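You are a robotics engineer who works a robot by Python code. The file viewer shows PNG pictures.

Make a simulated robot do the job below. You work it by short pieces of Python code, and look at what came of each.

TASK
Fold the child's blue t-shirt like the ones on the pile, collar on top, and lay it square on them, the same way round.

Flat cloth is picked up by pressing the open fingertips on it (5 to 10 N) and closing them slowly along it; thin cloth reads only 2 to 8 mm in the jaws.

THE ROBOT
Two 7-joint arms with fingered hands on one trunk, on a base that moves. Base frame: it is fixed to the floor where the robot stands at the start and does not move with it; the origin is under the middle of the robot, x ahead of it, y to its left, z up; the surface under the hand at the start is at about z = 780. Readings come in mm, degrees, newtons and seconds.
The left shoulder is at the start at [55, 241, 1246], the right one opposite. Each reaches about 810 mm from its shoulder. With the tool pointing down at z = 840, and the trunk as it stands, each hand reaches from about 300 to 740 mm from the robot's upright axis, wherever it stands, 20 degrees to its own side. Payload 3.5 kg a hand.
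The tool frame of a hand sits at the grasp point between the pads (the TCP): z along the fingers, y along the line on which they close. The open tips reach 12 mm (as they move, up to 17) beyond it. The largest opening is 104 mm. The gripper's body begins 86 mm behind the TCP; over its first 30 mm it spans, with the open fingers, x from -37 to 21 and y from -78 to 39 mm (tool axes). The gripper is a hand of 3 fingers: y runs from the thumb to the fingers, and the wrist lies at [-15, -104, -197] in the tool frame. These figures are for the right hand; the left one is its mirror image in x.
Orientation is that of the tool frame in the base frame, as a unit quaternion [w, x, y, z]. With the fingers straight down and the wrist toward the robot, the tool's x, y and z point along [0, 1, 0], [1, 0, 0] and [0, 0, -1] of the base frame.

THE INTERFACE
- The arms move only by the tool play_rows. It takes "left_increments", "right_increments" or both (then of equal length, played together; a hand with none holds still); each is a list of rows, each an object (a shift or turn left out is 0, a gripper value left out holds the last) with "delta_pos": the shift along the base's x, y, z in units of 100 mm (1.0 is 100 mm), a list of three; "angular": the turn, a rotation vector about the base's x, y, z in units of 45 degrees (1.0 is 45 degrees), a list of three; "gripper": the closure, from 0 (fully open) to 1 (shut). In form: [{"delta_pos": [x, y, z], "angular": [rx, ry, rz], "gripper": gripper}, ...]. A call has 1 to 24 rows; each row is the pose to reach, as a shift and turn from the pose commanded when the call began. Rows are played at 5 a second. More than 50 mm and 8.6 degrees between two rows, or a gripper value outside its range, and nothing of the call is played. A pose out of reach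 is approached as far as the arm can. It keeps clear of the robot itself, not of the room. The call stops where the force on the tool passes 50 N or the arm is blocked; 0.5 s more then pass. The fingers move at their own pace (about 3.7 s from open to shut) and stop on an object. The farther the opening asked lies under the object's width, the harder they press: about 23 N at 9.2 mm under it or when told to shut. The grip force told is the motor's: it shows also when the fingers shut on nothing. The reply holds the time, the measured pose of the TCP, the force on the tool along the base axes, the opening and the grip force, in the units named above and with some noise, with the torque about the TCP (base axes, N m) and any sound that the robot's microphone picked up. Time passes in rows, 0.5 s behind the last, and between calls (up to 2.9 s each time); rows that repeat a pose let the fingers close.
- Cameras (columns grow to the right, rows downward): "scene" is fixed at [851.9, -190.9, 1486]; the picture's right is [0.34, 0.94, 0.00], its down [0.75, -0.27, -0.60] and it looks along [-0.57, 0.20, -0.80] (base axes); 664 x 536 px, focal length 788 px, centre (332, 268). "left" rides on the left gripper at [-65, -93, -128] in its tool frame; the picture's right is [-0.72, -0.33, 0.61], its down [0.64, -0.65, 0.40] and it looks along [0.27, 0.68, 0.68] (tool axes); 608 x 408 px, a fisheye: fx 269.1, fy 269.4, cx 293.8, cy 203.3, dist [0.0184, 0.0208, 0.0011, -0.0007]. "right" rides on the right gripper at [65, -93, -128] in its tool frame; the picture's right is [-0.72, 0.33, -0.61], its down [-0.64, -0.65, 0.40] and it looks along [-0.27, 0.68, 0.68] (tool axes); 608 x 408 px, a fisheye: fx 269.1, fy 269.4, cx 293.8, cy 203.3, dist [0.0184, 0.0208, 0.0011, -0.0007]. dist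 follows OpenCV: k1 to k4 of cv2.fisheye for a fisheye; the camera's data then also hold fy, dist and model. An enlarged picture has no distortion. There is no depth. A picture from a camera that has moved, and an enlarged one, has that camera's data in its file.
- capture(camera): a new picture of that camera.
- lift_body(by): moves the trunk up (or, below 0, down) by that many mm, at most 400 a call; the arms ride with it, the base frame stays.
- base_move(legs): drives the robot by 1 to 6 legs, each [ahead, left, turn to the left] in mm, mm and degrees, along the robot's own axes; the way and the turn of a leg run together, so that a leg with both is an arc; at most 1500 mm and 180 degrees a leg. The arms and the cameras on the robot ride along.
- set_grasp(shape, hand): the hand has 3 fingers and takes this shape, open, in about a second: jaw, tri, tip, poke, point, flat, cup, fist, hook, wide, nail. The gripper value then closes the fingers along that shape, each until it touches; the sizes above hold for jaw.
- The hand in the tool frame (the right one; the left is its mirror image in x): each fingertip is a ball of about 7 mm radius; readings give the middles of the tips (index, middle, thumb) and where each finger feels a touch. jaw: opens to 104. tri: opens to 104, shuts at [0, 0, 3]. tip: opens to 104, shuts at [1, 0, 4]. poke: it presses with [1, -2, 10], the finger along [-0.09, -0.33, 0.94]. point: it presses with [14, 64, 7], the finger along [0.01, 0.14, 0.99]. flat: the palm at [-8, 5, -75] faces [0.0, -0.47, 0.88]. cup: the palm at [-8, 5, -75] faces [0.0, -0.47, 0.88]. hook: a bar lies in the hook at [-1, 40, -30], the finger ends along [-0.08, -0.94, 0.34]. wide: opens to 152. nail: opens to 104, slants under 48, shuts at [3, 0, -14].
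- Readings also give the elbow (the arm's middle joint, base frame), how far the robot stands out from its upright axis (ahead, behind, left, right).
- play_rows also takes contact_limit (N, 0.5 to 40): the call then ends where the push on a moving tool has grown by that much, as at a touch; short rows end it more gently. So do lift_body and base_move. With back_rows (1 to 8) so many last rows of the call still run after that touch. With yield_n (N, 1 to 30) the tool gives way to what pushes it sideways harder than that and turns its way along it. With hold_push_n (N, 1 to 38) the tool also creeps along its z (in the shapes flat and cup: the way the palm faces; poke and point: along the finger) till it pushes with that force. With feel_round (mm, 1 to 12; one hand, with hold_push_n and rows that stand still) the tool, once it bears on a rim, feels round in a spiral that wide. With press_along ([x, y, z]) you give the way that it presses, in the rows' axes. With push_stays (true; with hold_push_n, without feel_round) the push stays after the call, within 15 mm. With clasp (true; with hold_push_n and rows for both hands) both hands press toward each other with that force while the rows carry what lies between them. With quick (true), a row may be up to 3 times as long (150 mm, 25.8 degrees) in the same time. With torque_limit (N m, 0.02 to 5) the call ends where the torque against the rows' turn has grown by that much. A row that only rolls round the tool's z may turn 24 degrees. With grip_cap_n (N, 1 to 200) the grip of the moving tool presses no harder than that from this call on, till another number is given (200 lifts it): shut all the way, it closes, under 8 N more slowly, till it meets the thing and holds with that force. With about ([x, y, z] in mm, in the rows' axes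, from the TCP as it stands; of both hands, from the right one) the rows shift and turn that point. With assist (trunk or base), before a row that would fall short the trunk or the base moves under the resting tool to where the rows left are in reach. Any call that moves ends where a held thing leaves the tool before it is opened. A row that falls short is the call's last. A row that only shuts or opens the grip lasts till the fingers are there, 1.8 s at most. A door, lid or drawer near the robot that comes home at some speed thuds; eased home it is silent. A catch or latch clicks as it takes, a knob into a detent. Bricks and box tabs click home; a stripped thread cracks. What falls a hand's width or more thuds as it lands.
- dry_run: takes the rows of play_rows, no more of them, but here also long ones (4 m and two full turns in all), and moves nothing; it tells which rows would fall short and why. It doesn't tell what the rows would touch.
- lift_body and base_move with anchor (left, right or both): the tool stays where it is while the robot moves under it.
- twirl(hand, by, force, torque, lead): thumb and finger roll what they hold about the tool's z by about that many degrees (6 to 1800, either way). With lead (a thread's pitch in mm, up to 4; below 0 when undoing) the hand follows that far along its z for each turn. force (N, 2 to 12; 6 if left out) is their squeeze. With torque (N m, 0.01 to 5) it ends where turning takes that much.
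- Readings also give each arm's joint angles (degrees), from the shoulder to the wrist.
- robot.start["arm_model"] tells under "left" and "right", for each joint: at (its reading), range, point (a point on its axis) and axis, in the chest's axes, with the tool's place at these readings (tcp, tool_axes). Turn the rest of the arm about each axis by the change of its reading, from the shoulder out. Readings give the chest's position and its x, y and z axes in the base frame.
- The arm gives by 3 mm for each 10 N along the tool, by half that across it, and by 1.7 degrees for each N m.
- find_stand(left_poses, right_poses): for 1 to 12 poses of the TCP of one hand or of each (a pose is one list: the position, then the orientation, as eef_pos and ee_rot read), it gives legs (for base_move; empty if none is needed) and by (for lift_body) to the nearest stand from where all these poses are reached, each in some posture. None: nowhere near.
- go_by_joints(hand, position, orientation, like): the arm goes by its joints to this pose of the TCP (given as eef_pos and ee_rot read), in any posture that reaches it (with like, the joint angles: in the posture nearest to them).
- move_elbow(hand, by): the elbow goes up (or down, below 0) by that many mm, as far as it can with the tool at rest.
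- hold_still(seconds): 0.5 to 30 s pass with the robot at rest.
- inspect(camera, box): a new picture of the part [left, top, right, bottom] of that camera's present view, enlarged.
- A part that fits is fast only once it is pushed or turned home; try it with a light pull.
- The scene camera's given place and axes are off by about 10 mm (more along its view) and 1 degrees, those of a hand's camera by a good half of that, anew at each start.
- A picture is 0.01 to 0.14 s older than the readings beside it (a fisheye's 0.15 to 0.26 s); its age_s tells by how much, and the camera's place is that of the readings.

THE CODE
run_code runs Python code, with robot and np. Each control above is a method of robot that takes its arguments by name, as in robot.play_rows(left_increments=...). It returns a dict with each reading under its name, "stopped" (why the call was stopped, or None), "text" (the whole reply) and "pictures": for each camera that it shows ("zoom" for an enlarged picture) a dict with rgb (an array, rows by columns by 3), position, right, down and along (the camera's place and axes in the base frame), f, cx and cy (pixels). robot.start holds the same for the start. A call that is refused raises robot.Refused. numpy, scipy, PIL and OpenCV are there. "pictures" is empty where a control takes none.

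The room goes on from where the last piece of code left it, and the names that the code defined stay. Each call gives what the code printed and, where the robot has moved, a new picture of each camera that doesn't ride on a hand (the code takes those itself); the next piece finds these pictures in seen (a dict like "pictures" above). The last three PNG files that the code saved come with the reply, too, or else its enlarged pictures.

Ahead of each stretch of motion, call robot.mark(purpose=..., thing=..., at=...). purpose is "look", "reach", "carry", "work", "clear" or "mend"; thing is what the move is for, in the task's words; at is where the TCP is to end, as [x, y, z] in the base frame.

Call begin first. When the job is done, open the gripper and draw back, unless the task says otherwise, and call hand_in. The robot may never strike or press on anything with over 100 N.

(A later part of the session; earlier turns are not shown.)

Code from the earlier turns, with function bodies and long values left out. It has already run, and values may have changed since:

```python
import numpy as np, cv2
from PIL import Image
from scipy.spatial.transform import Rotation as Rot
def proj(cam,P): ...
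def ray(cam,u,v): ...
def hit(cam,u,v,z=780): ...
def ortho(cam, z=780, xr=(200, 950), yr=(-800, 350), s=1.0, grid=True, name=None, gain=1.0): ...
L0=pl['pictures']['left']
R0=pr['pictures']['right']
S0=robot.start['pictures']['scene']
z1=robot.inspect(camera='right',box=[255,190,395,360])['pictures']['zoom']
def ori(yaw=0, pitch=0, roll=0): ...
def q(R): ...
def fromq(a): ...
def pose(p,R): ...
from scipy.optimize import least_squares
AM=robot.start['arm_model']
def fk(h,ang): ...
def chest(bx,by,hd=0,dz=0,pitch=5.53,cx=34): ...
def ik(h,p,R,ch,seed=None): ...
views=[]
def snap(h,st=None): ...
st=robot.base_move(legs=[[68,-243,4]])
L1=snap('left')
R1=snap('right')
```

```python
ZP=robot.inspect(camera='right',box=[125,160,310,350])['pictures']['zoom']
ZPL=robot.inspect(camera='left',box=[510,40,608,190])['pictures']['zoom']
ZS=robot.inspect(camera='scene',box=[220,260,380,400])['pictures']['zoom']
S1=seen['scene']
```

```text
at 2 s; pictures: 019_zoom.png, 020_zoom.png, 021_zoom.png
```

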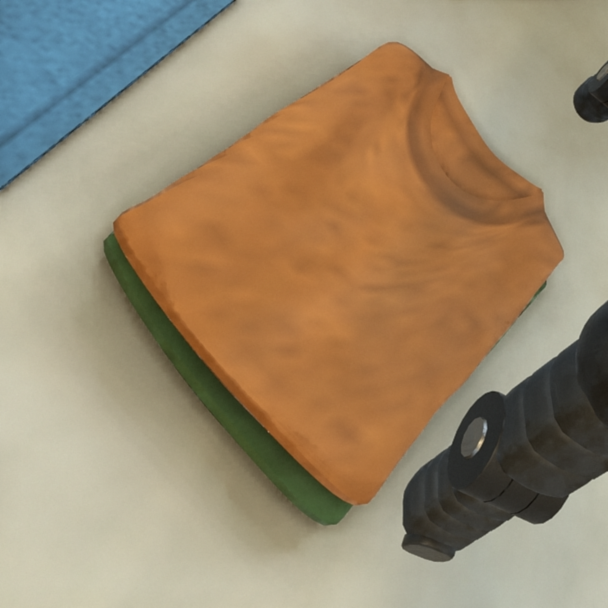

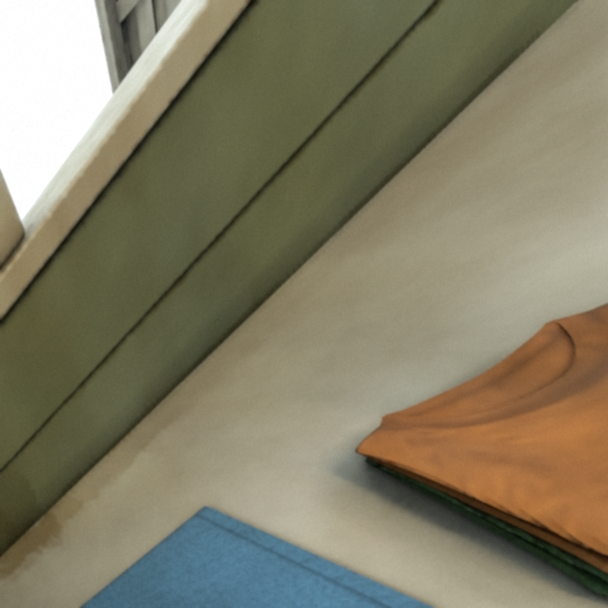

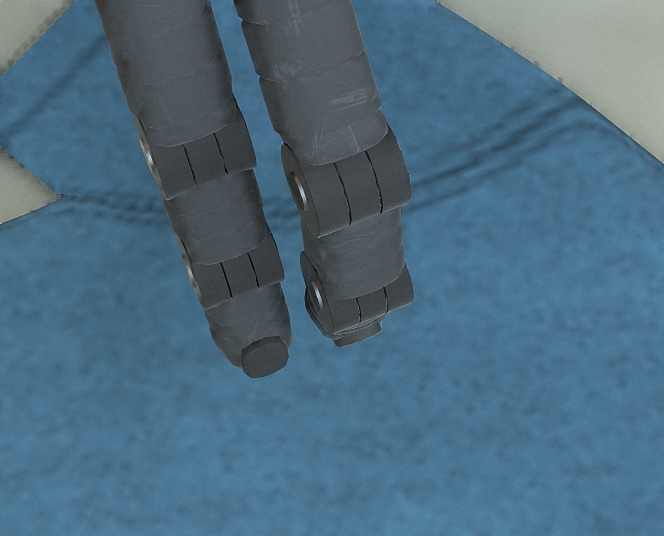

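```python
from scipy.spatial import cKDTree
from scipy import ndimage as ndi
def rays(cam,uv):
    uv=np.atleast_2d(np.asarray(uv,float))
    a=(uv[:,0]-cam['cx'])/cam['f']; b=(uv[:,1]-cam['cy'])/cam.get('fy',cam['f'])
    if cam.get('model')=='fisheye':
        td=np.hypot(a,b); k=cam['dist']; th=td.copy()
        for i in range(30): th=td/(1+k[0]*th**2+k[1]*th**4+k[2]*th**6+k[3]*th**8)
        d=np.stack([a/td*np.sin(th),b/td*np.sin(th),np.cos(th)],1)
    else: d=np.stack([a,b,np.ones_like(a)],1)
    return d/np.linalg.norm(d,axis=1,keepdims=True)
def camM(cam):
    M=np.stack([cam['right'],cam['down'],cam['along']],1); U,_,V=np.linalg.svd(M); return U@V
def corr(cam,e):
    M=camM(cam); M2=M@Rot.from_rotvec(np.radians(e[3:6])).as_matrix()
    c=dict(cam); c['position']=cam['position']+M@e[:3]; c['right'],c['down'],c['along']=M2.T; return c
def hits(cam,d,z):
    w=d@camM(cam).T; return cam['position']+w*((z-cam['position'][2])/w[:,2])[:,None]
def edgepts(cam):
    im=cam['rgb'].astype(np.float32); K=4
    im=cv2.resize(cv2.GaussianBlur(im,(0,0),0.6),None,fx=K,fy=K,interpolation=cv2.INTER_CUBIC)
    s=(im[...,2]-im[...,0]); br=im.sum(2)
    m0=(s/(br+30)>0.09)
    lab,n=ndi.label(m0); p=proj(cam,[600,-280,783])*K
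    l=lab[int(p[1]),int(p[0])]; m0=ndi.binary_fill_holes(lab==l)
    # half-way threshold between local inside and outside values
    ins=cv2.erode(m0.astype(np.uint8),np.ones((21,21),np.uint8)).astype(np.float32); out=1-cv2.dilate(m0.astype(np.uint8),np.ones((21,21),np.uint8)).astype(np.float32)
    g=lambda a:cv2.GaussianBlur(a,(0,0),10)
    si=g(s*ins)/(g(ins)+1e-6); so=g(s*out)/(g(out)+1e-6); ro=g(im[...,0]*out)/(g(out)+1e-6)
    m=((s>(si+so)/2)&(out<0.5))|(ins>0.5)
    c=max(cv2.findContours(m.astype(np.uint8),cv2.RETR_EXTERNAL,cv2.CHAIN_APPROX_NONE)[0],key=len)[:,0]
    H,W=m.shape
    dark=cv2.dilate(((br<170)|((np.abs(s)<22)&(br<330)&(s>0)&(out>0.5))).astype(np.uint8),np.ones((25,25),np.uint8))
    ok=(c[:,0]>8)&(c[:,1]>8)&(c[:,0]<W-8)&(c[:,1]<H-8)&(so[c[:,1],c[:,0]]<-8)&(ro[c[:,1],c[:,0]]>80)
    return (c[ok]+0.5)/K-0.5
VW=[('right',R0),('left',L0),('left',L1),('right',R1),('scene',S0)]
EP=[edgepts(c) for _,c in VW]; ED=[rays(c,e+0.5*0) for (_,c),e in zip(VW,EP)]
import matplotlib; matplotlib.use('Agg')
```

```text
Traceback (most recent call last):
  File "code10", line 38, in <module>
    EP=[edgepts(c) for _,c in VW]; ED=[rays(c,e+0.5*0) for (_,c),e in zip(VW,EP)]
        ~~~~~~~^^^
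  File "code10", line 26, in edgepts
    l=lab[int(p[1]),int(p[0])]; m0=ndi.binary_fill_holes(lab==l)
      ~~~^^^^^^^^^^^^^^^^^^^^^
IndexError: index 2268 is out of bounds for axis 0 with size 2144
at 2 s; pictures: none, as the robot has not moved
```

```python
def edgepts(cam,seed=(520,-250,783)):
    im=cam['rgb'].astype(np.float32); K=4
    im=cv2.resize(cv2.GaussianBlur(im,(0,0),0.6),None,fx=K,fy=K,interpolation=cv2.INTER_CUBIC)
    s=(im[...,2]-im[...,0]); br=im.sum(2)
    m0=(s/(br+30)>0.09)
    lab,n=ndi.label(m0); sz=np.bincount(lab.ravel()); sz[0]=0
    p=proj(cam,seed)*K
    try: l=lab[int(p[1]),int(p[0])]
    except: l=0
    if l==0: l=sz.argmax()
    m0=ndi.binary_fill_holes(lab==l)
    ins=cv2.erode(m0.astype(np.uint8),np.ones((21,21),np.uint8)).astype(np.float32); out=1-cv2.dilate(m0.astype(np.uint8),np.ones((21,21),np.uint8)).astype(np.float32)
    g=lambda a:cv2.GaussianBlur(a,(0,0),10)
    si=g(s*ins)/(g(ins)+1e-6); so=g(s*out)/(g(out)+1e-6); ro=g(im[...,0]*out)/(g(out)+1e-6)
    m=((s>(si+so)/2)&(out<0.5))|(ins>0.5)
    c=max(cv2.findContours(m.astype(np.uint8),cv2.RETR_EXTERNAL,cv2.CHAIN_APPROX_NONE)[0],key=len)[:,0]
    H,W=m.shape
    ok=(c[:,0]>8)&(c[:,1]>8)&(c[:,0]<W-8)&(c[:,1]<H-8)&(so[c[:,1],c[:,0]]<-8)&(ro[c[:,1],c[:,0]]>75)
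    return (c[ok]+0.5)/K-0.5
EP=[edgepts(c) for _,c in VW]; ED=[rays(c,e) for (_,c),e in zip(VW,EP)]
print([len(e) for e in EP])
def draw(sets,name,xr=(200,900),yr=(-720,130),s=1.4):
    im=np.full((int((xr[1]-xr[0])*s),int((yr[1]-yr[0])*s),3),255,np.uint8)
    cols=[(255,0,0),(0,160,0),(0,0,255),(255,140,0),(0,0,0),(200,0,200),(0,200,200)]
    for P,c in zip(sets,cols):
        for p in P: cv2.circle(im,(int((yr[1]-p[1])*s),int((xr[1]-p[0])*s)),0,c,-1)
    Image.fromarray(im).save(name)
def unpack(x): return {'right':x[:6],'left':x[6:12],'scene':x[12:18]},x[18]
def res(x):
    E,z=unpack(x)
    Ps=[hits(corr(c,E[h]),d,z)[:,:2] for (h,c),d in zip(VW,ED)]
    ref=Ps[0]; T=cKDTree(ref); out=[]
    tan=np.roll(ref,-8,0)-np.roll(ref,8,0); nr=np.stack([-tan[:,1],tan[:,0]],1); nr/=np.linalg.norm(nr,axis=1,keepdims=True)+1e-9
    for P in Ps[1:]:
        P=P[::15]; d,i=T.query(P); r=((P-ref[i])*nr[i]).sum(1); out.append(np.arcsinh(r/1.0)*0.5)
    pri=np.r_[x[:3]/3.5,x[3:6]/0.4,x[6:9]/3.5,x[9:12]/0.4,x[12:15]/8,x[15:18]/0.7,(z-783)/4]
    return np.r_[np.concatenate(out),pri]
x=np.zeros(19); x[18]=783
s=least_squares(res,x,diff_step=None,x_scale=np.r_[[3]*3,[.4]*3,[3]*3,[.4]*3,[8]*3,[.7]*3,4]); x=s.x
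print(x.round(2),s.cost)
E,zc=unpack(x)
draw([hits(corr(c,E[h]),d,zc) for (h,c),d in zip(VW,ED)],'a.png')
```

```text
[3123, 2799, 1846, 1701, 2798]
[ 4.1900e+00  1.1600e+00 -6.3500e+00 -1.6000e-01 -1.6000e-01  3.0000e-02
 -2.3800e+00  2.2300e+00  4.0700e+00 -2.9000e-01 -1.0500e+00  1.8000e-01
  2.0000e-02  1.1530e+01 -1.6480e+01 -9.7000e-01 -1.2000e-01 -8.0000e-02
  7.7585e+02] 70.27451888673745
at 2 s; pictures: a.png
```

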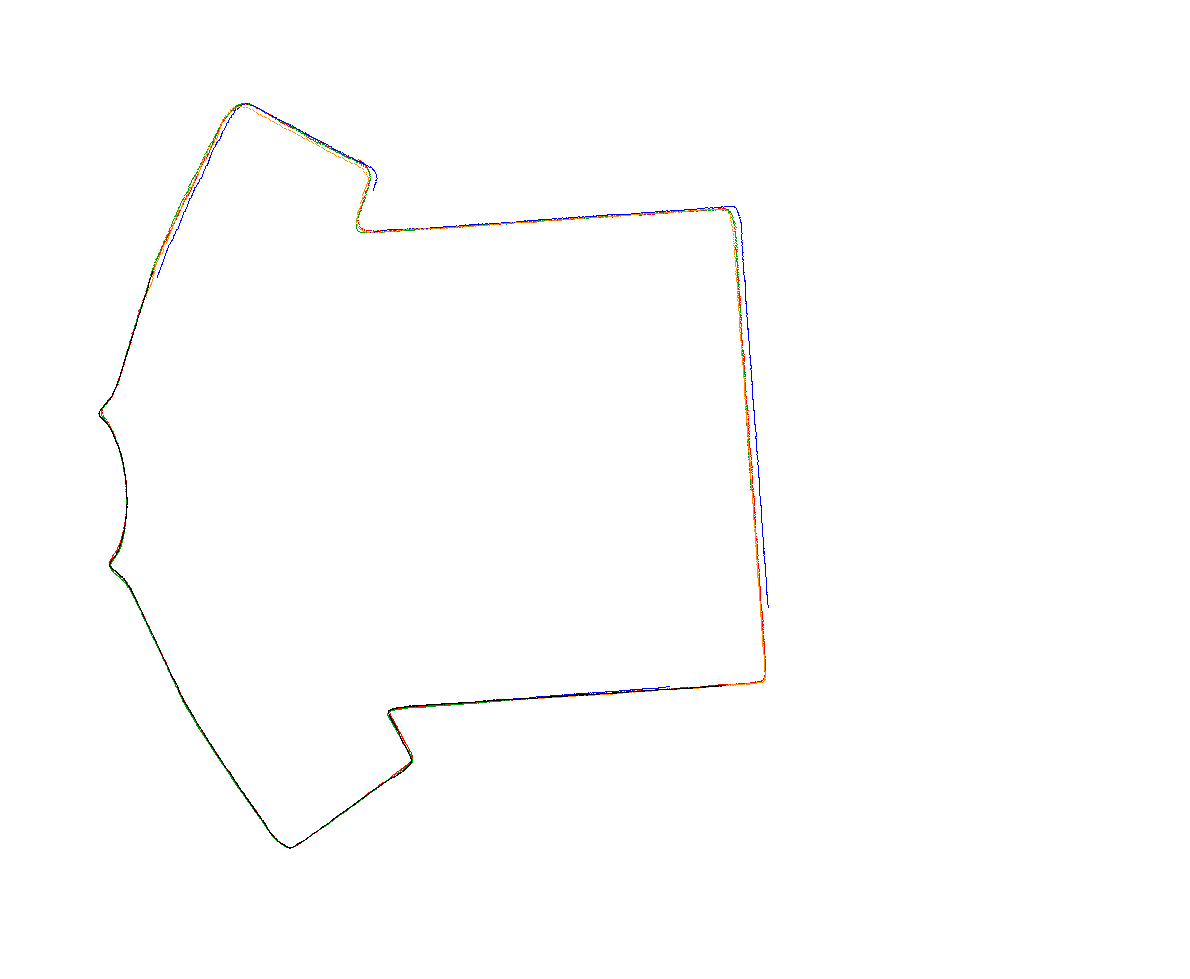

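```python
L1b=snap('left'); R1b=snap('right')
print(L1['position'],L1b['position'],R1['position'],R1b['position'])
r=robot.capture(camera='scene'); print(r.keys()); print(r['text'])
VW=[('right',R0),('left',L0),('left',L1b),('right',R1b),('scene',S0)]
EP=[edgepts(c) for _,c in VW]; ED=[rays(c,e) for (_,c),e in zip(VW,EP)]
x=np.zeros(19); x[18]=783
XS=np.r_[[3]*3,[.4]*3,[3]*3,[.4]*3,[8]*3,[.7]*3,4]
s=least_squares(res,x,x_scale=XS); x=s.x
np.set_printoptions(suppress=True,linewidth=160)
print(x.round(2),s.cost)
E,zc=unpack(x)
draw([hits(corr(c,E[h]),d,zc) for (h,c),d in zip(VW,ED)],'a.png')
```

```text
[ 451.6 -216.  1168.7] [ 451.6 -216.  1168.7] [ 367.  -501.1 1155.3] [ 367.  -501.1 1155.3]
dict_keys(['stopped', 'text', 'taken', 'pictures'])
taken
[  4.15   1.17  -6.38  -0.15  -0.16   0.02  -2.43   2.18   4.04  -0.3   -1.05   0.19   0.06  11.57 -16.46  -0.97  -0.12  -0.09 775.77] 68.60675829330906
at 2 s; pictures: a.png
```

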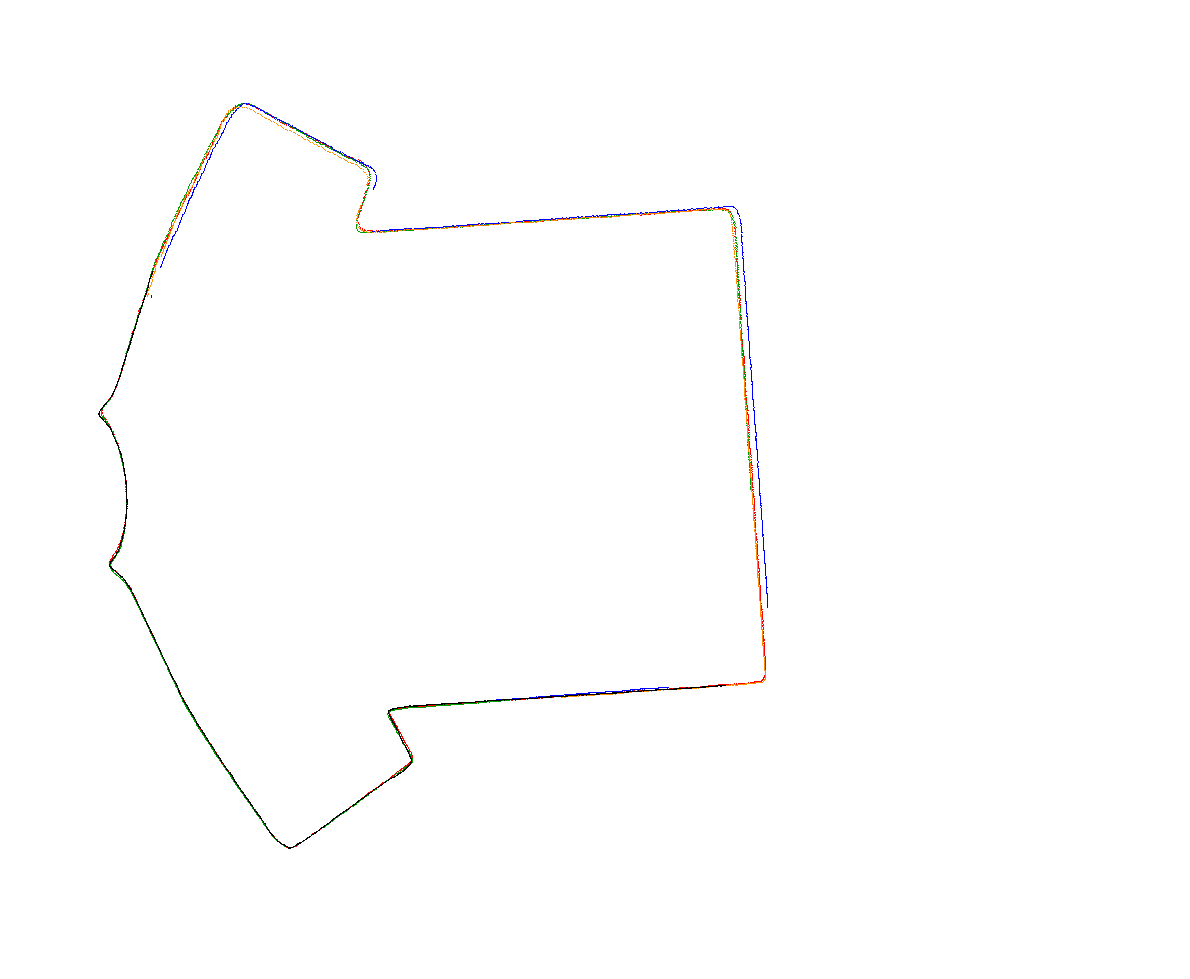

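```python
ref=hits(corr(R0,E['right']),ED[0],zc)[:,:2]
def fitline(P):
    c=P.mean(0); d=np.linalg.svd(P-c)[2][0]; return c,d
hem=ref[(ref[:,1]<-380)&(ref[:,0]>440)&(ref[:,0]<720)]; near=ref[(ref[:,0]<430)&(ref[:,1]<-190)&(ref[:,1]>-385)]; far=ref[(ref[:,0]>715)&(ref[:,1]<-170)&(ref[:,1]>-370)]
for P in (hem,near,far):
    c,d=fitline(P); print(c,np.degrees(np.arctan2(d[1],d[0]))%90)
th=np.radians(3.8); V=np.array([np.cos(th),np.sin(th)]); U=np.array([-np.sin(th),np.cos(th)])
O=V*((near@V).mean()+(far@V).mean())/2+U*(hem@U).mean()
print(O,(far@V).mean()-(near@V).mean())
uv=np.stack([(ref-O)@U,(ref-O)@V],1)
ap=cv2.approxPolyDP(uv.astype(np.float32)[:,None],2.5,True)[:,0]; print(ap.round())
def S(u,v,z): return np.r_[O+U*u+V*v,z]
# pile
def tri(obs):
    A=np.zeros((3,3)); b=np.zeros(3)
    for c,(u,v) in obs:
        w=ray(c,u,v); M=np.eye(3)-np.outer(w,w); A+=M; b+=M@c['position']
    return np.linalg.solve(A,b)
zp=corr(ZP,E['right']); zl=corr(ZPL,E['left']); z1c=corr(z1,E['right'])
print('collar L',tri([(zp,(450,75)),(zl,(385,416))]),'collar R',tri([(zp,(542,190)),(zl,(552,321))]))
print('near L',tri([(zp,(113,226)),(z1c,(156,268))]),'near R',tri([(zp,(366,504)),(z1c,(364,491))]))
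for n,p in dict(farL=(398,42),farR=(565,256),nearL=(113,222),nearR=(366,505),cL=(450,75),cR=(542,190)).items(): print(n,hit(zp,*p,z=808).round())
```

```text
[ 565.0135997  -406.90139282] 4.077010890036145
[ 403.6385661  -287.05711449] 4.0137132702891165
[ 743.12979464 -269.94164052] 3.8164497415659753
[ 581.83840838 -405.78389026] 339.87915552334846
[[ 352.  265.]
 [ 361.  256.]
 [ 414.  160.]
 [ 448.   74.]
 [ 460.   57.]
 [ 450.   31.]
 [ 446.   -1.]
 [ 451.  -32.]
 [ 462.  -54.]
 [ 448.  -73.]
 [ 413. -161.]
 [ 357. -257.]
 [ 349. -265.]
 [ 341. -264.]
 [ 256. -208.]
 [ 268. -172.]
 [   2. -168.]
 [  -1. -125.]
 [   0.  152.]
 [   3.  168.]
 [  11.  171.]
 [ 264.  172.]
 [ 269.  180.]
 [ 258.  208.]
 [ 262.  220.]
 [ 342.  268.]]
collar L [ 686.96266865 -529.58201261  806.86458978] collar R [ 670.47525883 -630.20484548  806.10475161]
near L [ 479.51371763 -461.49395584  804.61221336] near R [ 450.31939874 -636.10303741  805.62669811]
farL [ 676. -490.  808.]
farR [ 641. -668.  808.]
nearL [ 479. -461.  808.]
nearR [ 450. -635.  808.]
cL [ 687. -530.  808.]
cR [ 669. -630.  808.]
at 2 s; pictures: none, as the robot has not moved
```

```python
from scipy.spatial.transform import Slerp
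CMD={}
def sync(st,hs=('left','right')):
    for h in hs: CMD[h]=[np.array(st[h+'_eef_pos'],float),fromq(st[h+'_ee_rot'])]
sync(st)
def mkrows(h,path):
    p0,R0_=CMD[h]; rows=[]
    for p,R,g in path:
        r={'delta_pos':[float(a) for a in (np.array(p)-p0)/100],'angular':[float(a) for a in np.degrees((R*R0_.inv()).as_rotvec())/45]}
        if g is not None: r['gripper']=float(np.clip(g,0,1))
        rows.append(r)
    return rows
def ease(t): return 0.5-0.5*np.cos(np.pi*t)
def seg(h,p1,R1,n,g=None,start=None,lift=0,ez=ease):
    p0,R0_=start if start is not None else CMD[h]; out=[]
    dv=(R1*R0_.inv()).as_rotvec()
    for i in range(1,n+1):
        s=ez(i/n); p=np.array(p0)+(np.array(p1)-p0)*s; p[2]+=lift*4*s*(1-s)
        out.append((p,Rot.from_rotvec(dv*s)*R0_,g))
    return out
def show(st):
    print('t',st['t'],'stopped',st['stopped'])
    for h in('left','right'):
        print(h,st[h+'_eef_pos'],'F',st[h+'_wrist_force'],'T',st[h+'_ft_torque'],'gap',st[h+'_finger_gap'],'gf',st[h+'_grip_force'],'tips',st[h+'_fingertips'],'\n    J',st[h+'_joint angles'],'elb',st[h+'_elbow'],'err',(np.array(st[h+'_eef_pos'])-CMD[h][0]).round(1),np.degrees((fromq(st[h+'_ee_rot'])*CMD[h][1].inv()).as_rotvec()).round(1))
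    base=('t:','left_eef','left_ee_','left_wrist','left_ft','left_finger_gap','left_grip','left_shape','left_fingertips','left_joint','left_elbow','right_eef','right_ee_','right_wrist','right_ft','right_finger_gap','right_grip','right_shape','right_fingertips','right_joint','right_elbow','stands out')
    for l in st['text'].split('\n'):
        if not l.startswith(base): print('  |',l)
def play(L=None,R=None,quiet=False,**kw):
    global st
    a={}
    if L: a['left_increments']=mkrows('left',L)
    if R: a['right_increments']=mkrows('right',R)
    st=robot.play_rows(**a,**kw)
    if L: CMD['left']=[np.array(L[-1][0],float),L[-1][1]]
    if R: CMD['right']=[np.array(R[-1][0],float),R[-1][1]]
    if not quiet: show(st)
    return st
def dry(L=None,R=None):
    a={}
    if L: a['left_increments']=mkrows('left',L)
    if R: a['right_increments']=mkrows('right',R)
    print(robot.dry_run(**a)['text'])
Y=3.8
Lp=[(S(328,-225,850),ori(Y),None),(S(328,-225,792),ori(Y),None),(S(328,-170,890),ori(Y,5),None),(S(328,-88,915),ori(Y,20),None),(S(328,0,875),ori(Y,35),None),(S(328,45,800),ori(Y,45),None)]
Rp=[(S(22,-138,850),ori(Y),None),(S(22,-138,792),ori(Y),None),(S(22,-120,825),ori(Y,5),None),(S(22,-88,840),ori(Y,20),None),(S(22,-55,825),ori(Y,35),None),(S(22,-35,800),ori(Y,45),None)]
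dry(Lp,Rp)
```

```text
left hand would fall short: row 6 (row 6: the arm is stretched; short by 18.0 mm and 2.0 degrees; the last pose is in reach with the trunk moved by -150.0 mm; with assist the robot looks for a place from which the rows are in reach)
right hand would fall short: row 1 (row 1: joint 4 at its end (1 is at the shoulder); short by 233.0 mm and 0.0 degrees; another posture of the arm reaches the last pose; with assist the robot looks for a place from which the rows are in reach)
left fingertips at the last pose, as now bent (base frame): [[643.0, -77.0, 757.0], [642.0, -60.0, 756.0], [561.0, -76.0, 840.0]]
right fingertips at the last pose, as now bent (base frame): [[583.0, -376.0, 758.0], [584.0, -393.0, 757.0], [502.0, -387.0, 841.0]]
at 2 s; pictures: scene
```

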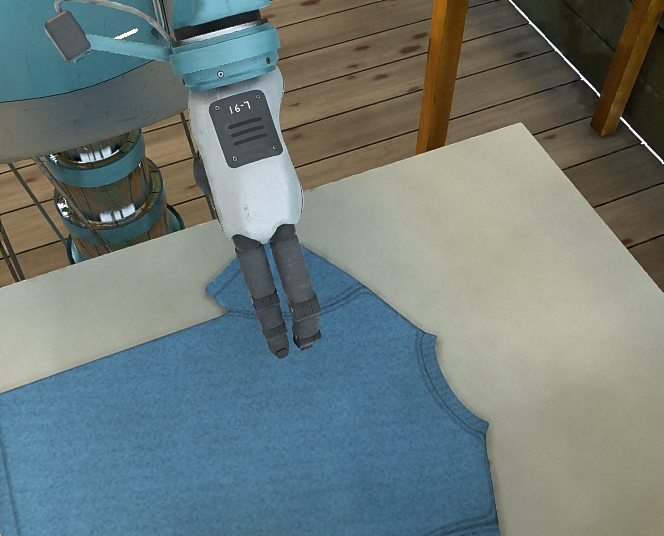

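```python
def bulge(path,vec):
    n=len(path); return [(p+np.array(vec)*4*ease((i+1)/n)*(1-ease((i+1)/n)),R,g) for i,(p,R,g) in enumerate(path)]
GO=0.55
La=seg('left',S(328,-223,850),ori(Y),12,GO); Ra=bulge(seg('right',S(22,-136,850),ori(Y),12,GO),(30,0,-10))
Lp=La+[(S(328,-225,792),ori(Y),None),(S(328,-170,890),ori(Y,5),None),(S(328,-88,915),ori(Y,20),None),(S(328,0,875),ori(Y,33),None),(S(328,50,797),ori(Y,35),None)]
Rp=Ra+[(S(22,-138,792),ori(Y),None),(S(22,-120,825),ori(Y,5),None),(S(22,-88,840),ori(Y,20),None),(S(22,-55,825),ori(Y,35),None),(S(22,-35,797),ori(Y,45),None)]
dry(Lp,Rp)
```

```text
every row is in reach
left fingertips at the last pose, as now bent (base frame): [[655.0, -76.0, 761.0], [654.0, -59.0, 760.0], [560.0, -76.0, 829.0]]
right fingertips at the last pose, as now bent (base frame): [[583.0, -376.0, 755.0], [584.0, -393.0, 754.0], [502.0, -387.0, 838.0]]
at 2 s; pictures: scene
```

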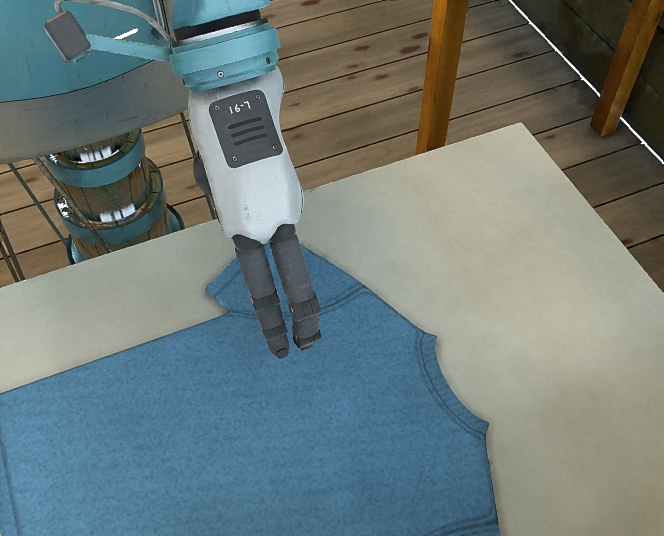

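```python
La=seg('left',S(328,-223,830),ori(Y),13,GO); Ra=bulge(seg('right',S(22,-136,830),ori(Y),13,GO),(30,0,-10))
robot.mark(purpose='reach',thing="blue t-shirt, near sleeve and near hem corner",at=[float(a) for a in S(328,-223,795)])
play(La,Ra)
L2=snap('left'); R2=snap('right'); st2=st
Image.fromarray(np.vstack([L2['rgb'],R2['rgb']])).resize((912,1224),Image.LANCZOS).save('c.png')
ortho(corr(L2,E['left']),z=zc,xr=(250,650),yr=(-450,100),s=2,name='a.png',gain=1.4);ortho(corr(R2,E['right']),z=zc,xr=(350,750),yr=(-650,-100),s=2,name='b.png',gain=1.2);
```

```text
t 4.7 stopped None
left [336.5, -91.1, 830.1] F [0.3, 0.1, 0.4] T [-0.02, 0.08, -0.02] gap 47.5 gf 0.1 tips [[-5.8, 29.9, 4.2], [11.1, 30.2, 4.5], [-0.6, -31.3, 3.1]] 
    J [52.1, 41.0, -110.4, 138.0, -4.2, -96.0, 104.5] elb [270.0, 191.0, 1070.0] err [-1.1  2.2  0.1] [-0.1 -0.2  0. ]
right [443.7, -391.0, 830.9] F [0.0, 0.3, 0.0] T [-0.02, -0.01, 0.0] gap 46.8 gf 0.1 tips [[5.9, 30.3, 4.0], [-11.2, 30.7, 4.3], [0.4, -31.3, 3.2]] 
    J [0.2, 30.2, -33.6, 130.0, -3.8, -80.3, 44.8] elb [157.0, -616.0, 976.0] err [-1.   1.8  0.9] [-0.2  0.3  0. ]
  | left joints allow a turn about the tool's z of: [90.0, 0.0]
  | right joints allow a turn about the tool's z of: [70.0, -280.0]
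  | trunk travel left (down, up): [-342.0, 412.0]
  | robot x, y, heading: [74.3, -239.7, 4.3]
  | chest position: [110.7, -240.1, 1247.5]
  | chest axes: [[0.9926, 0.0737, -0.0964], [-0.074, 0.9973, 0.0], [0.0962, 0.0072, 0.9953]]
at 5 s; pictures: scene, c.png, a.png, b.png
```

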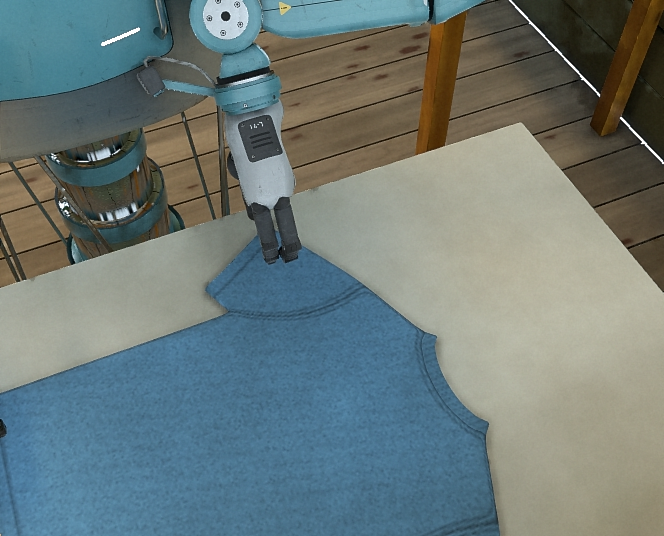

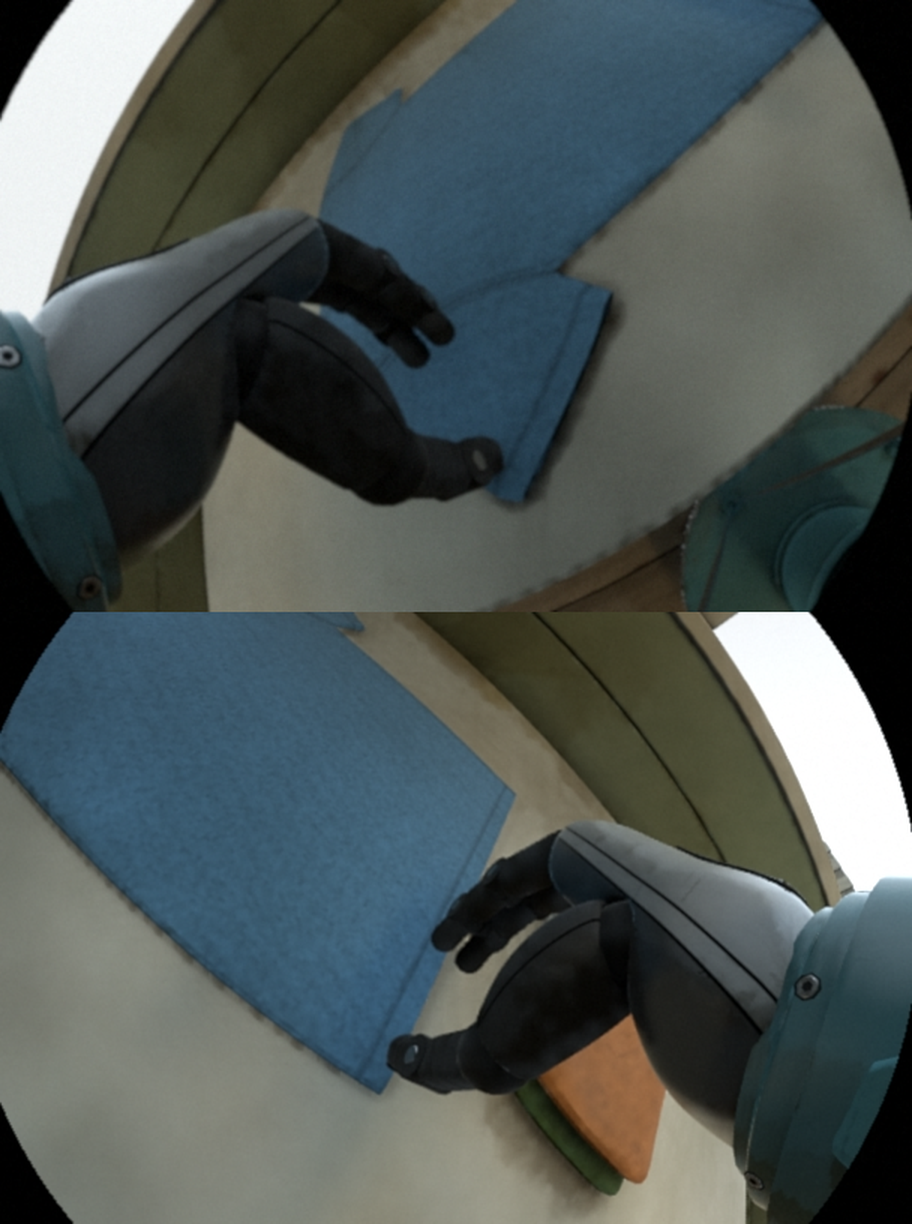

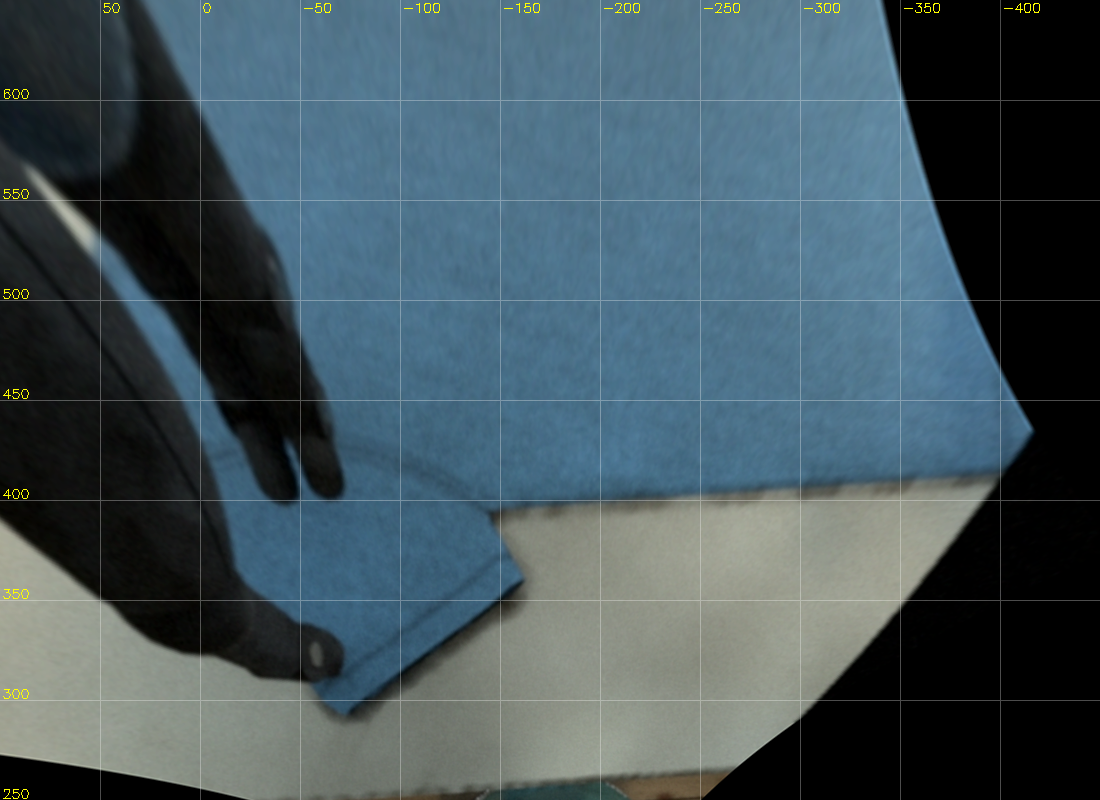

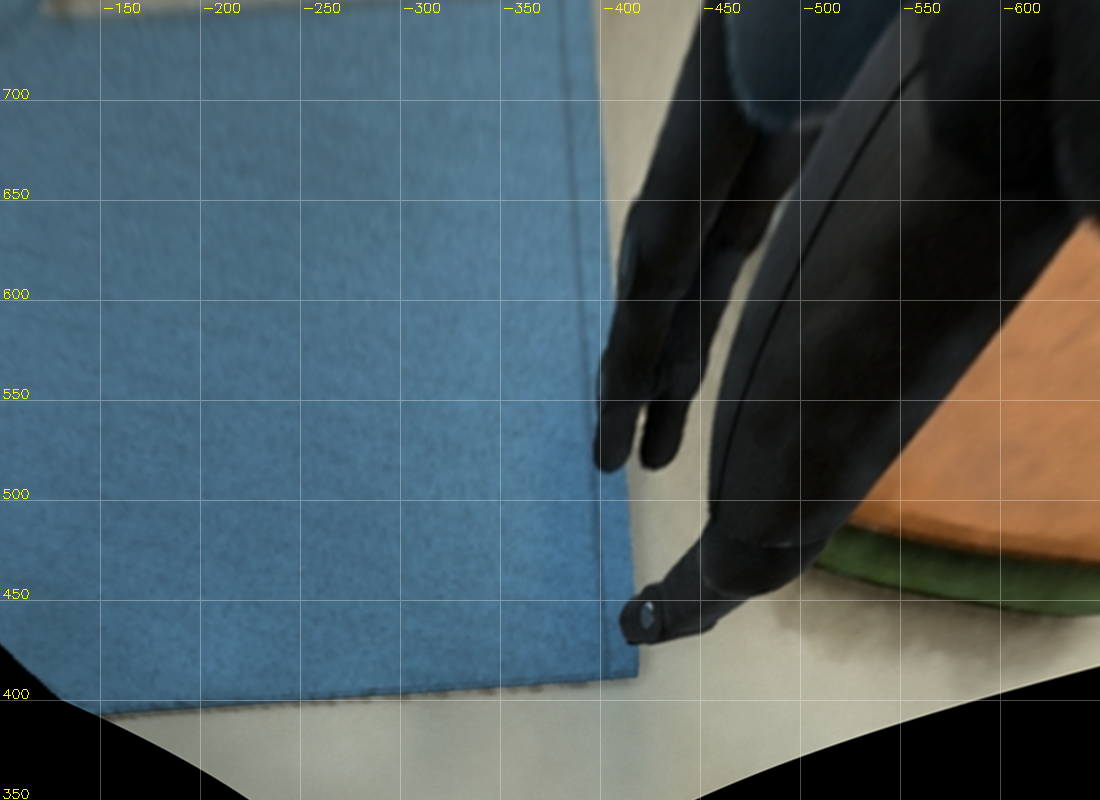

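```python
for h in CMD: CMD[h][0]=CMD[h][0]+np.array([-1.0,2.0,0.3])
za=robot.inspect(camera='left',box=[290,170,440,350])['pictures']['zoom']
zb=robot.inspect(camera='right',box=[200,190,350,340])['pictures']['zoom']
VW=[('right',R0),('left',L0),('left',L2),('right',R2),('scene',S0),('left',L1b),('right',R1b)]
EP=[edgepts(c) for _,c in VW]; ED=[rays(c,e) for (_,c),e in zip(VW,EP)]
def res(x):
    E,z=unpack(x)
    Ps=[hits(corr(c,E[h]),d,z)[:,:2] for (h,c),d in zip(VW,ED)]
    Ps[5]=Ps[5]+x[19:21]; Ps[6]=Ps[6]+x[21:23]
    ref=Ps[0]; T=cKDTree(ref); out=[]
    tan=np.roll(ref,-8,0)-np.roll(ref,8,0); nr=np.stack([-tan[:,1],tan[:,0]],1); nr/=np.linalg.norm(nr,axis=1,keepdims=True)+1e-9
    for P in Ps[1:]:
        P=P[::15]; d,i=T.query(P); r=((P-ref[i])*nr[i]).sum(1); out.append(np.arcsinh(r/1.0)*0.5)
    pri=np.r_[x[:3]/3.5,x[3:6]/0.4,x[6:9]/3.5,x[9:12]/0.4,x[12:15]/8,x[15:18]/0.7,(z-783)/4,x[19:]/3]
    return np.r_[np.concatenate(out),pri]
x=np.r_[x[:19],0,0,0,0]
s=least_squares(res,x,x_scale=np.r_[XS,3,3,3,3],loss='soft_l1'); x=s.x
print(x.round(2),s.cost)
E,zc=unpack(x)
draw([hits(corr(c,E[h]),d,zc) for (h,c),d in zip(VW,ED)][:5],'a.png')
Image.fromarray(za['rgb']).save('b.png');Image.fromarray(zb['rgb']).save('c.png')
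```

```text
[  0.66   0.08  -6.27  -0.44  -0.09   0.17  -1.45  -1.03   6.29  -0.29  -0.38   0.63  -6.09  10.95  -1.21  -0.74   0.05   0.19 781.62  -4.96   9.2   -2.39
   3.54] 37.065513747059306
at 5 s; pictures: a.png, b.png, c.png
```

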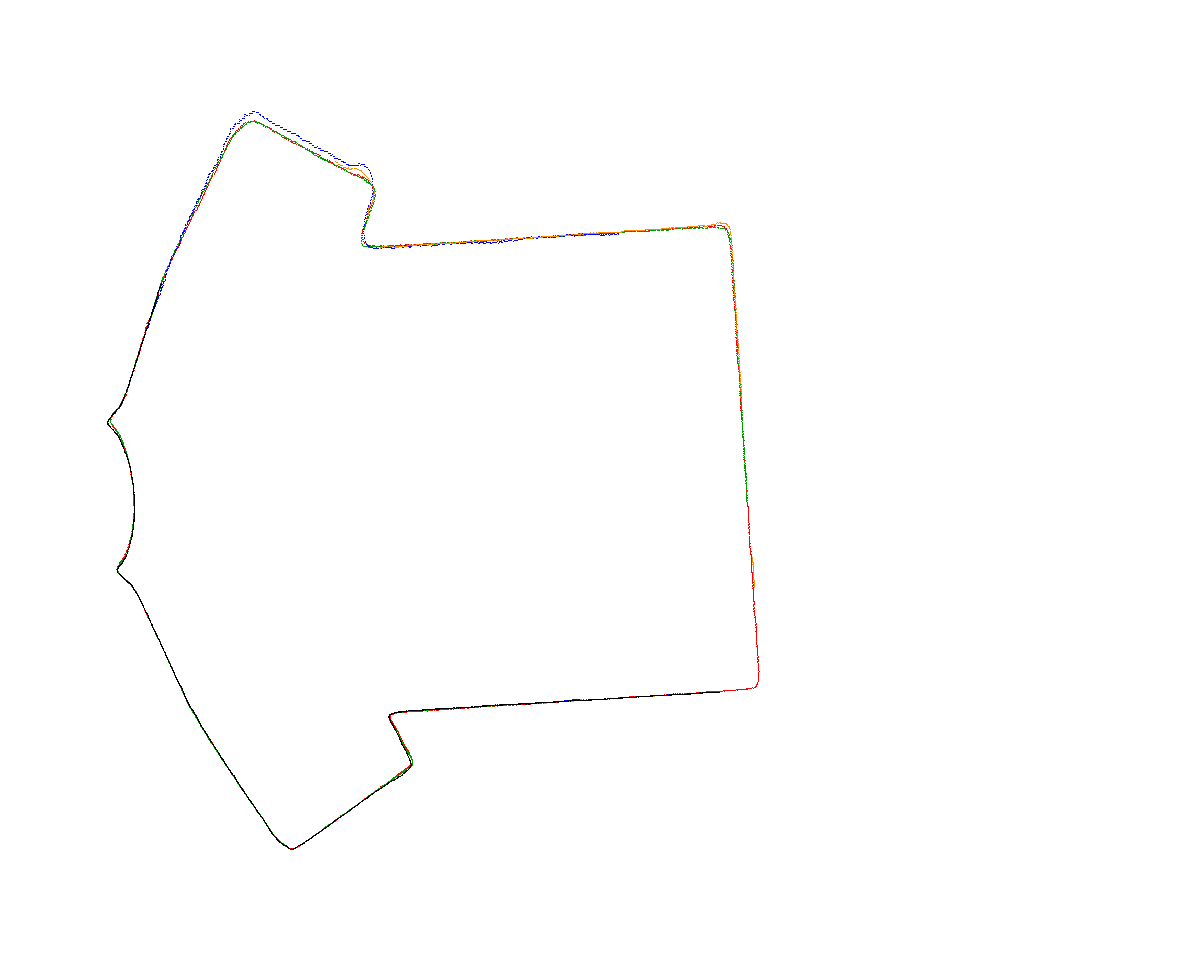

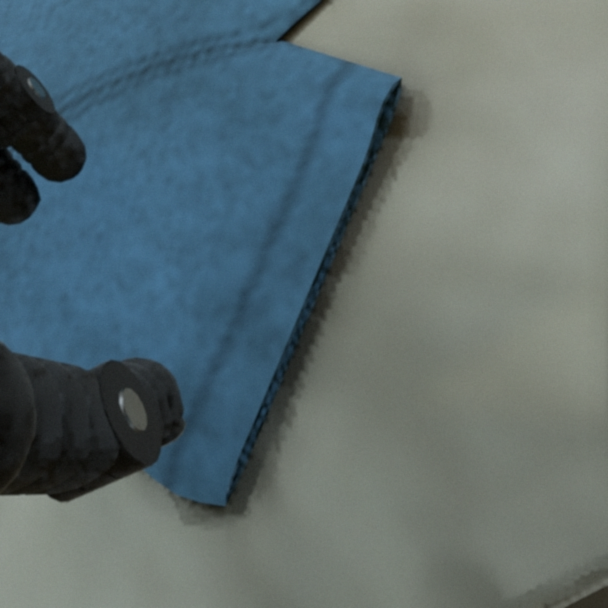

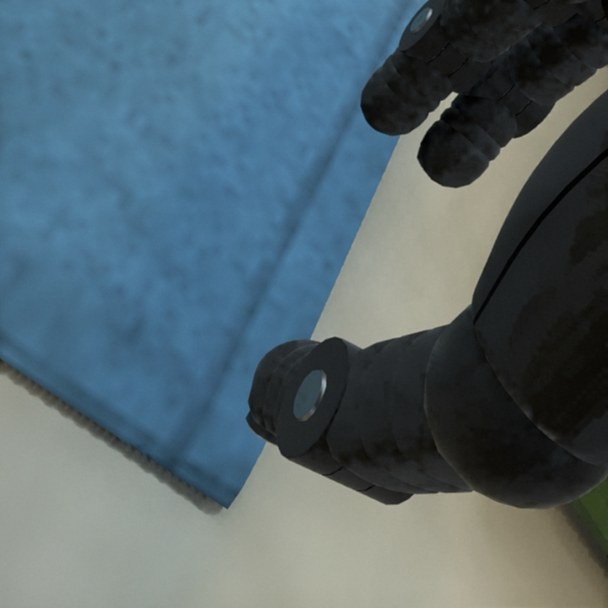

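```python
ref=hits(corr(R0,E['right']),ED[0],zc)[:,:2]
hem=ref[(ref[:,1]<-375)&(ref[:,0]>440)&(ref[:,0]<715)]; near=ref[(ref[:,0]<425)&(ref[:,1]<-190)&(ref[:,1]>-380)]; far=ref[(ref[:,0]>705)&(ref[:,1]<-170)&(ref[:,1]>-370)]
for P in (hem,near,far):
    c,d=fitline(P); print(c,np.degrees(np.arctan2(d[1],d[0]))%90)
Y=3.6
th=np.radians(Y); V=np.array([np.cos(th),np.sin(th)]); U=np.array([-np.sin(th),np.cos(th)])
O=V*((near@V).mean()+(far@V).mean())/2+U*(hem@U).mean()
print(O,(far@V).mean()-(near@V).mean())
uv=np.stack([(ref-O)@U,(ref-O)@V],1); SHIRT=uv.copy()
print(cv2.approxPolyDP(uv.astype(np.float32)[:,None],2.5,True)[:,0].round().tolist())
def toS(p): p=np.array(p,float); return np.r_[(p[:2]-O)@U,(p[:2]-O)@V,p[2:]]
print(toS(CMD['left'][0]),toS(CMD['right'][0]))
```

```text
[ 563.02983517 -402.39905671] 3.813911091747806
[ 399.65123337 -284.64497003] 3.7118065947770447
[ 731.50877645 -270.38087005] 3.538888986242412
[ 573.39614216 -401.74686396] 332.09834827230554
[[344.0, 259.0], [352.0, 250.0], [405.0, 157.0], [438.0, 73.0], [450.0, 56.0], [441.0, 31.0], [437.0, -1.0], [441.0, -31.0], [453.0, -52.0], [439.0, -71.0], [405.0, -156.0], [350.0, -251.0], [342.0, -258.0], [335.0, -257.0], [251.0, -203.0], [263.0, -167.0], [2.0, -164.0], [-1.0, -122.0], [3.0, 164.0], [11.0, 166.0], [258.0, 168.0], [263.0, 176.0], [252.0, 203.0], [256.0, 215.0], [334.0, 262.0]]
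[ 324.71927599 -216.8439004   830.3       ] [  19.02482692 -128.7762911   830.3       ]
at 5 s; pictures: none, as the robot has not moved
```

```python
G1=1-30/104
La=seg('left',S(329,-228,801),ori(Y,-1),5,G1); Ra=seg('right',S(24,-140,801),ori(Y,-1),5,G1)
play(La,Ra)
play([La[-1]]*6,[Ra[-1]]*6,hold_push_n=7)
za=robot.inspect(camera='left',box=[230,190,380,340])['pictures']['zoom']
zb=robot.inspect(camera='right',box=[200,190,350,340])['pictures']['zoom']
```

```text
t 6.4 stopped None
left [324.9, -87.4, 800.8] F [-0.3, 0.2, -0.1] T [-0.03, -0.06, -0.01] gap 31.3 gf 0.1 tips [[-5.9, 22.8, 4.1], [11.3, 23.1, 3.8], [-0.5, -22.8, 2.8]] 
    J [48.3, 41.3, -112.7, 133.7, -10.1, -92.7, 106.4] elb [257.0, 191.0, 1059.0] err [-0.3  0.3 -0.2] [-0.2  0.3  0.2]
right [432.3, -386.4, 801.8] F [-0.1, -0.6, -0.5] T [0.1, -0.04, 0.05] gap 29.7 gf 0.0 tips [[6.2, 22.5, 4.0], [-11.3, 22.1, 3.6], [-0.2, -22.0, 3.8]] 
    J [-3.6, 29.6, -35.4, 126.5, -9.3, -73.8, 47.1] elb [138.0, -614.0, 975.0] err [0.1 0.2 0.8] [-0.2  0.2  0.2]
  | left joints allow a turn about the tool's z of: [90.0, -10.0]
  | right joints allow a turn about the tool's z of: [60.0, -290.0]
  | trunk travel left (down, up): [-342.0, 412.0]
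  | robot x, y, heading: [74.3, -239.7, 4.3]
  | chest position: [110.8, -240.1, 1247.5]
  | chest axes: [[0.9926, 0.0737, -0.0965], [-0.074, 0.9973, 0.0], [0.0963, 0.0071, 0.9953]]
t 8.1 stopped None
left [325.4, -88.0, 793.8] F [-0.3, 0.6, 7.6] T [-0.03, 0.22, -0.02] gap 31.0 gf 0.1 tips [[-5.9, 22.8, 4.1], [11.0, 22.1, 3.8], [-0.5, -22.8, 2.8]] 
    J [47.5, 40.9, -112.9, 132.1, -11.2, -92.0, 106.7] elb [255.0, 190.0, 1056.0] err [ 0.2 -0.3 -7.2] [-0.2 -0.1  0.2]
right [433.0, -386.0, 792.1] F [-0.5, -0.8, 6.9] T [0.0, 0.07, 0.0] gap 31.5 gf 0.0 tips [[6.2, 22.5, 4.0], [-10.4, 22.0, 4.3], [0.2, -22.9, 2.5]] 
    J [-3.9, 29.2, -35.6, 124.4, -9.9, -71.8, 47.5] elb [137.0, -612.0, 973.9] err [ 0.8  0.6 -8.9] [-0.3  0.1  0.2]
  | left_mean force: [-0.09, 0.4, 3.66]
  | right_mean force: [-0.41, -0.52, 3.95]
  | left joints allow a turn about the tool's z of: [90.0, -20.0]
  | right joints allow a turn about the tool's z of: [60.0, -290.0]
  | trunk travel left (down, up): [-342.0, 412.0]
  | robot x, y, heading: [74.3, -239.7, 4.3]
  | chest position: [110.0, -240.2, 1247.6]
  | chest axes: [[0.9927, 0.0737, -0.0959], [-0.074, 0.9973, 0.0], [0.0956, 0.0071, 0.9954]]
at 8 s; pictures: scene, 037_zoom.png, 038_zoom.png
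```

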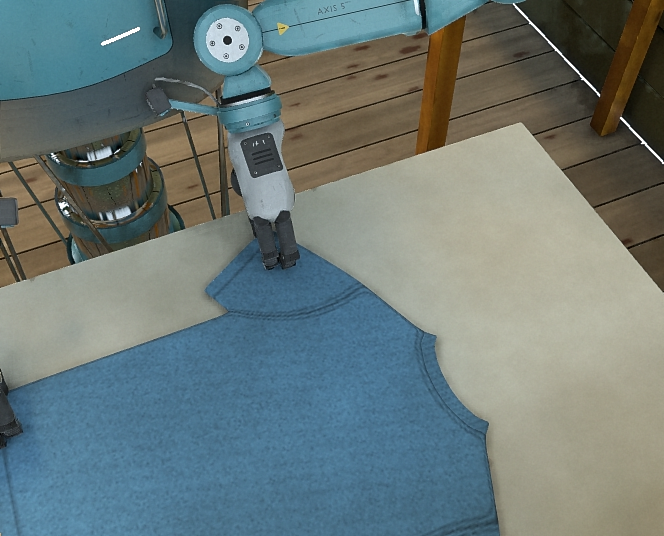

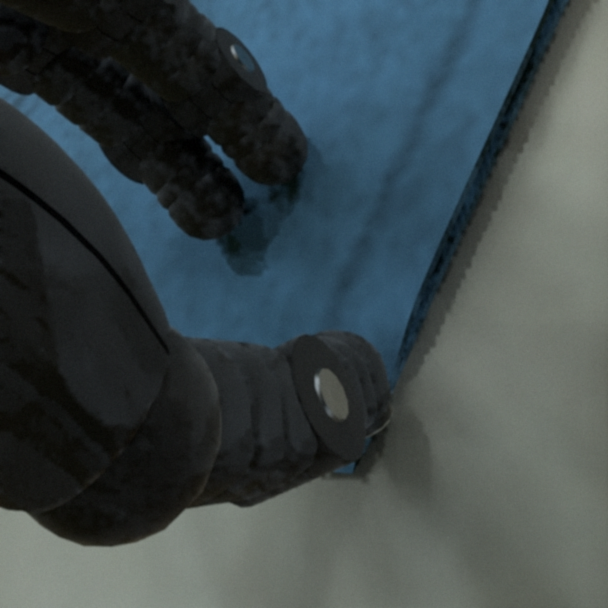

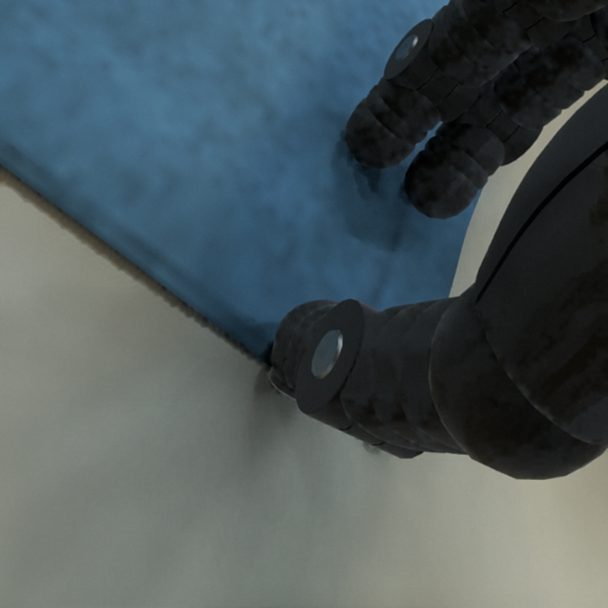

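```python
print(st['text']); print(st.keys())
za=robot.inspect(camera='scene',box=[230,210,330,290])['pictures']['zoom']
zb=robot.inspect(camera='scene',box=[0,370,100,460])['pictures']['zoom']
```

```text
t: 8.1
left_eef_pos: [325.4, -88.0, 793.8]
left_ee_rot: [0.008, 0.683, 0.73, 0.006]
left_wrist_force: [-0.3, 0.6, 7.6]
left_mean force: [-0.09, 0.4, 3.66]
left_ft_torque: [-0.03, 0.22, -0.02]
left_finger_gap: 31.0
left_grip_force: 0.1
left_shape: jaw
left_fingertips: [[-5.9, 22.8, 4.1], [11.0, 22.1, 3.8], [-0.5, -22.8, 2.8]]
left_joint angles: [47.5, 40.9, -112.9, 132.1, -11.2, -92.0, 106.7]
left_elbow: [255.0, 190.0, 1056.0]
right_eef_pos: [433.0, -386.0, 792.1]
right_ee_rot: [0.007, 0.683, 0.73, 0.004]
right_wrist_force: [-0.5, -0.8, 6.9]
right_mean force: [-0.41, -0.52, 3.95]
right_ft_torque: [0.0, 0.07, 0.0]
right_finger_gap: 31.5
right_grip_force: 0.0
right_shape: jaw
right_fingertips: [[6.2, 22.5, 4.0], [-10.4, 22.0, 4.3], [0.2, -22.9, 2.5]]
right_joint angles: [-3.9, 29.2, -35.6, 124.4, -9.9, -71.8, 47.5]
right_elbow: [137.0, -612.0, 973.9]
left joints allow a turn about the tool's z of: [90.0, -20.0]
right joints allow a turn about the tool's z of: [60.0, -290.0]
trunk travel left (down, up): [-342.0, 412.0]
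robot x, y, heading: [74.3, -239.7, 4.3]
stands out: [400.0, 240.0, 490.0, 450.0]
chest position: [110.0, -240.2, 1247.6]
chest axes: [[0.9927, 0.0737, -0.0959], [-0.074, 0.9973, 0.0], [0.0956, 0.0071, 0.9954]]
dict_keys(['stopped', 'text', 't', 'left_eef_pos', 'left_ee_rot', 'left_wrist_force', 'left_mean force', 'left_ft_torque', 'left_finger_gap', 'left_grip_force', 'left_shape', 'left_fingertips', 'left_joint angles', 'left_elbow', 'right_eef_pos', 'right_ee_rot', 'right_wrist_force', 'right_mean force', 'right_ft_torque', 'right_finger_gap', 'right_grip_force', 'right_shape', 'right_fingertips', 'right_joint angles', 'right_elbow', "left joints allow a turn about the tool's z of", "right joints allow a turn about the tool's z of", 'trunk travel left (down, up)', 'robot x, y, heading', 'stands out', 'chest position', 'chest axes', 'pictures'])
at 11 s; pictures: 040_zoom.png, 041_zoom.png
```

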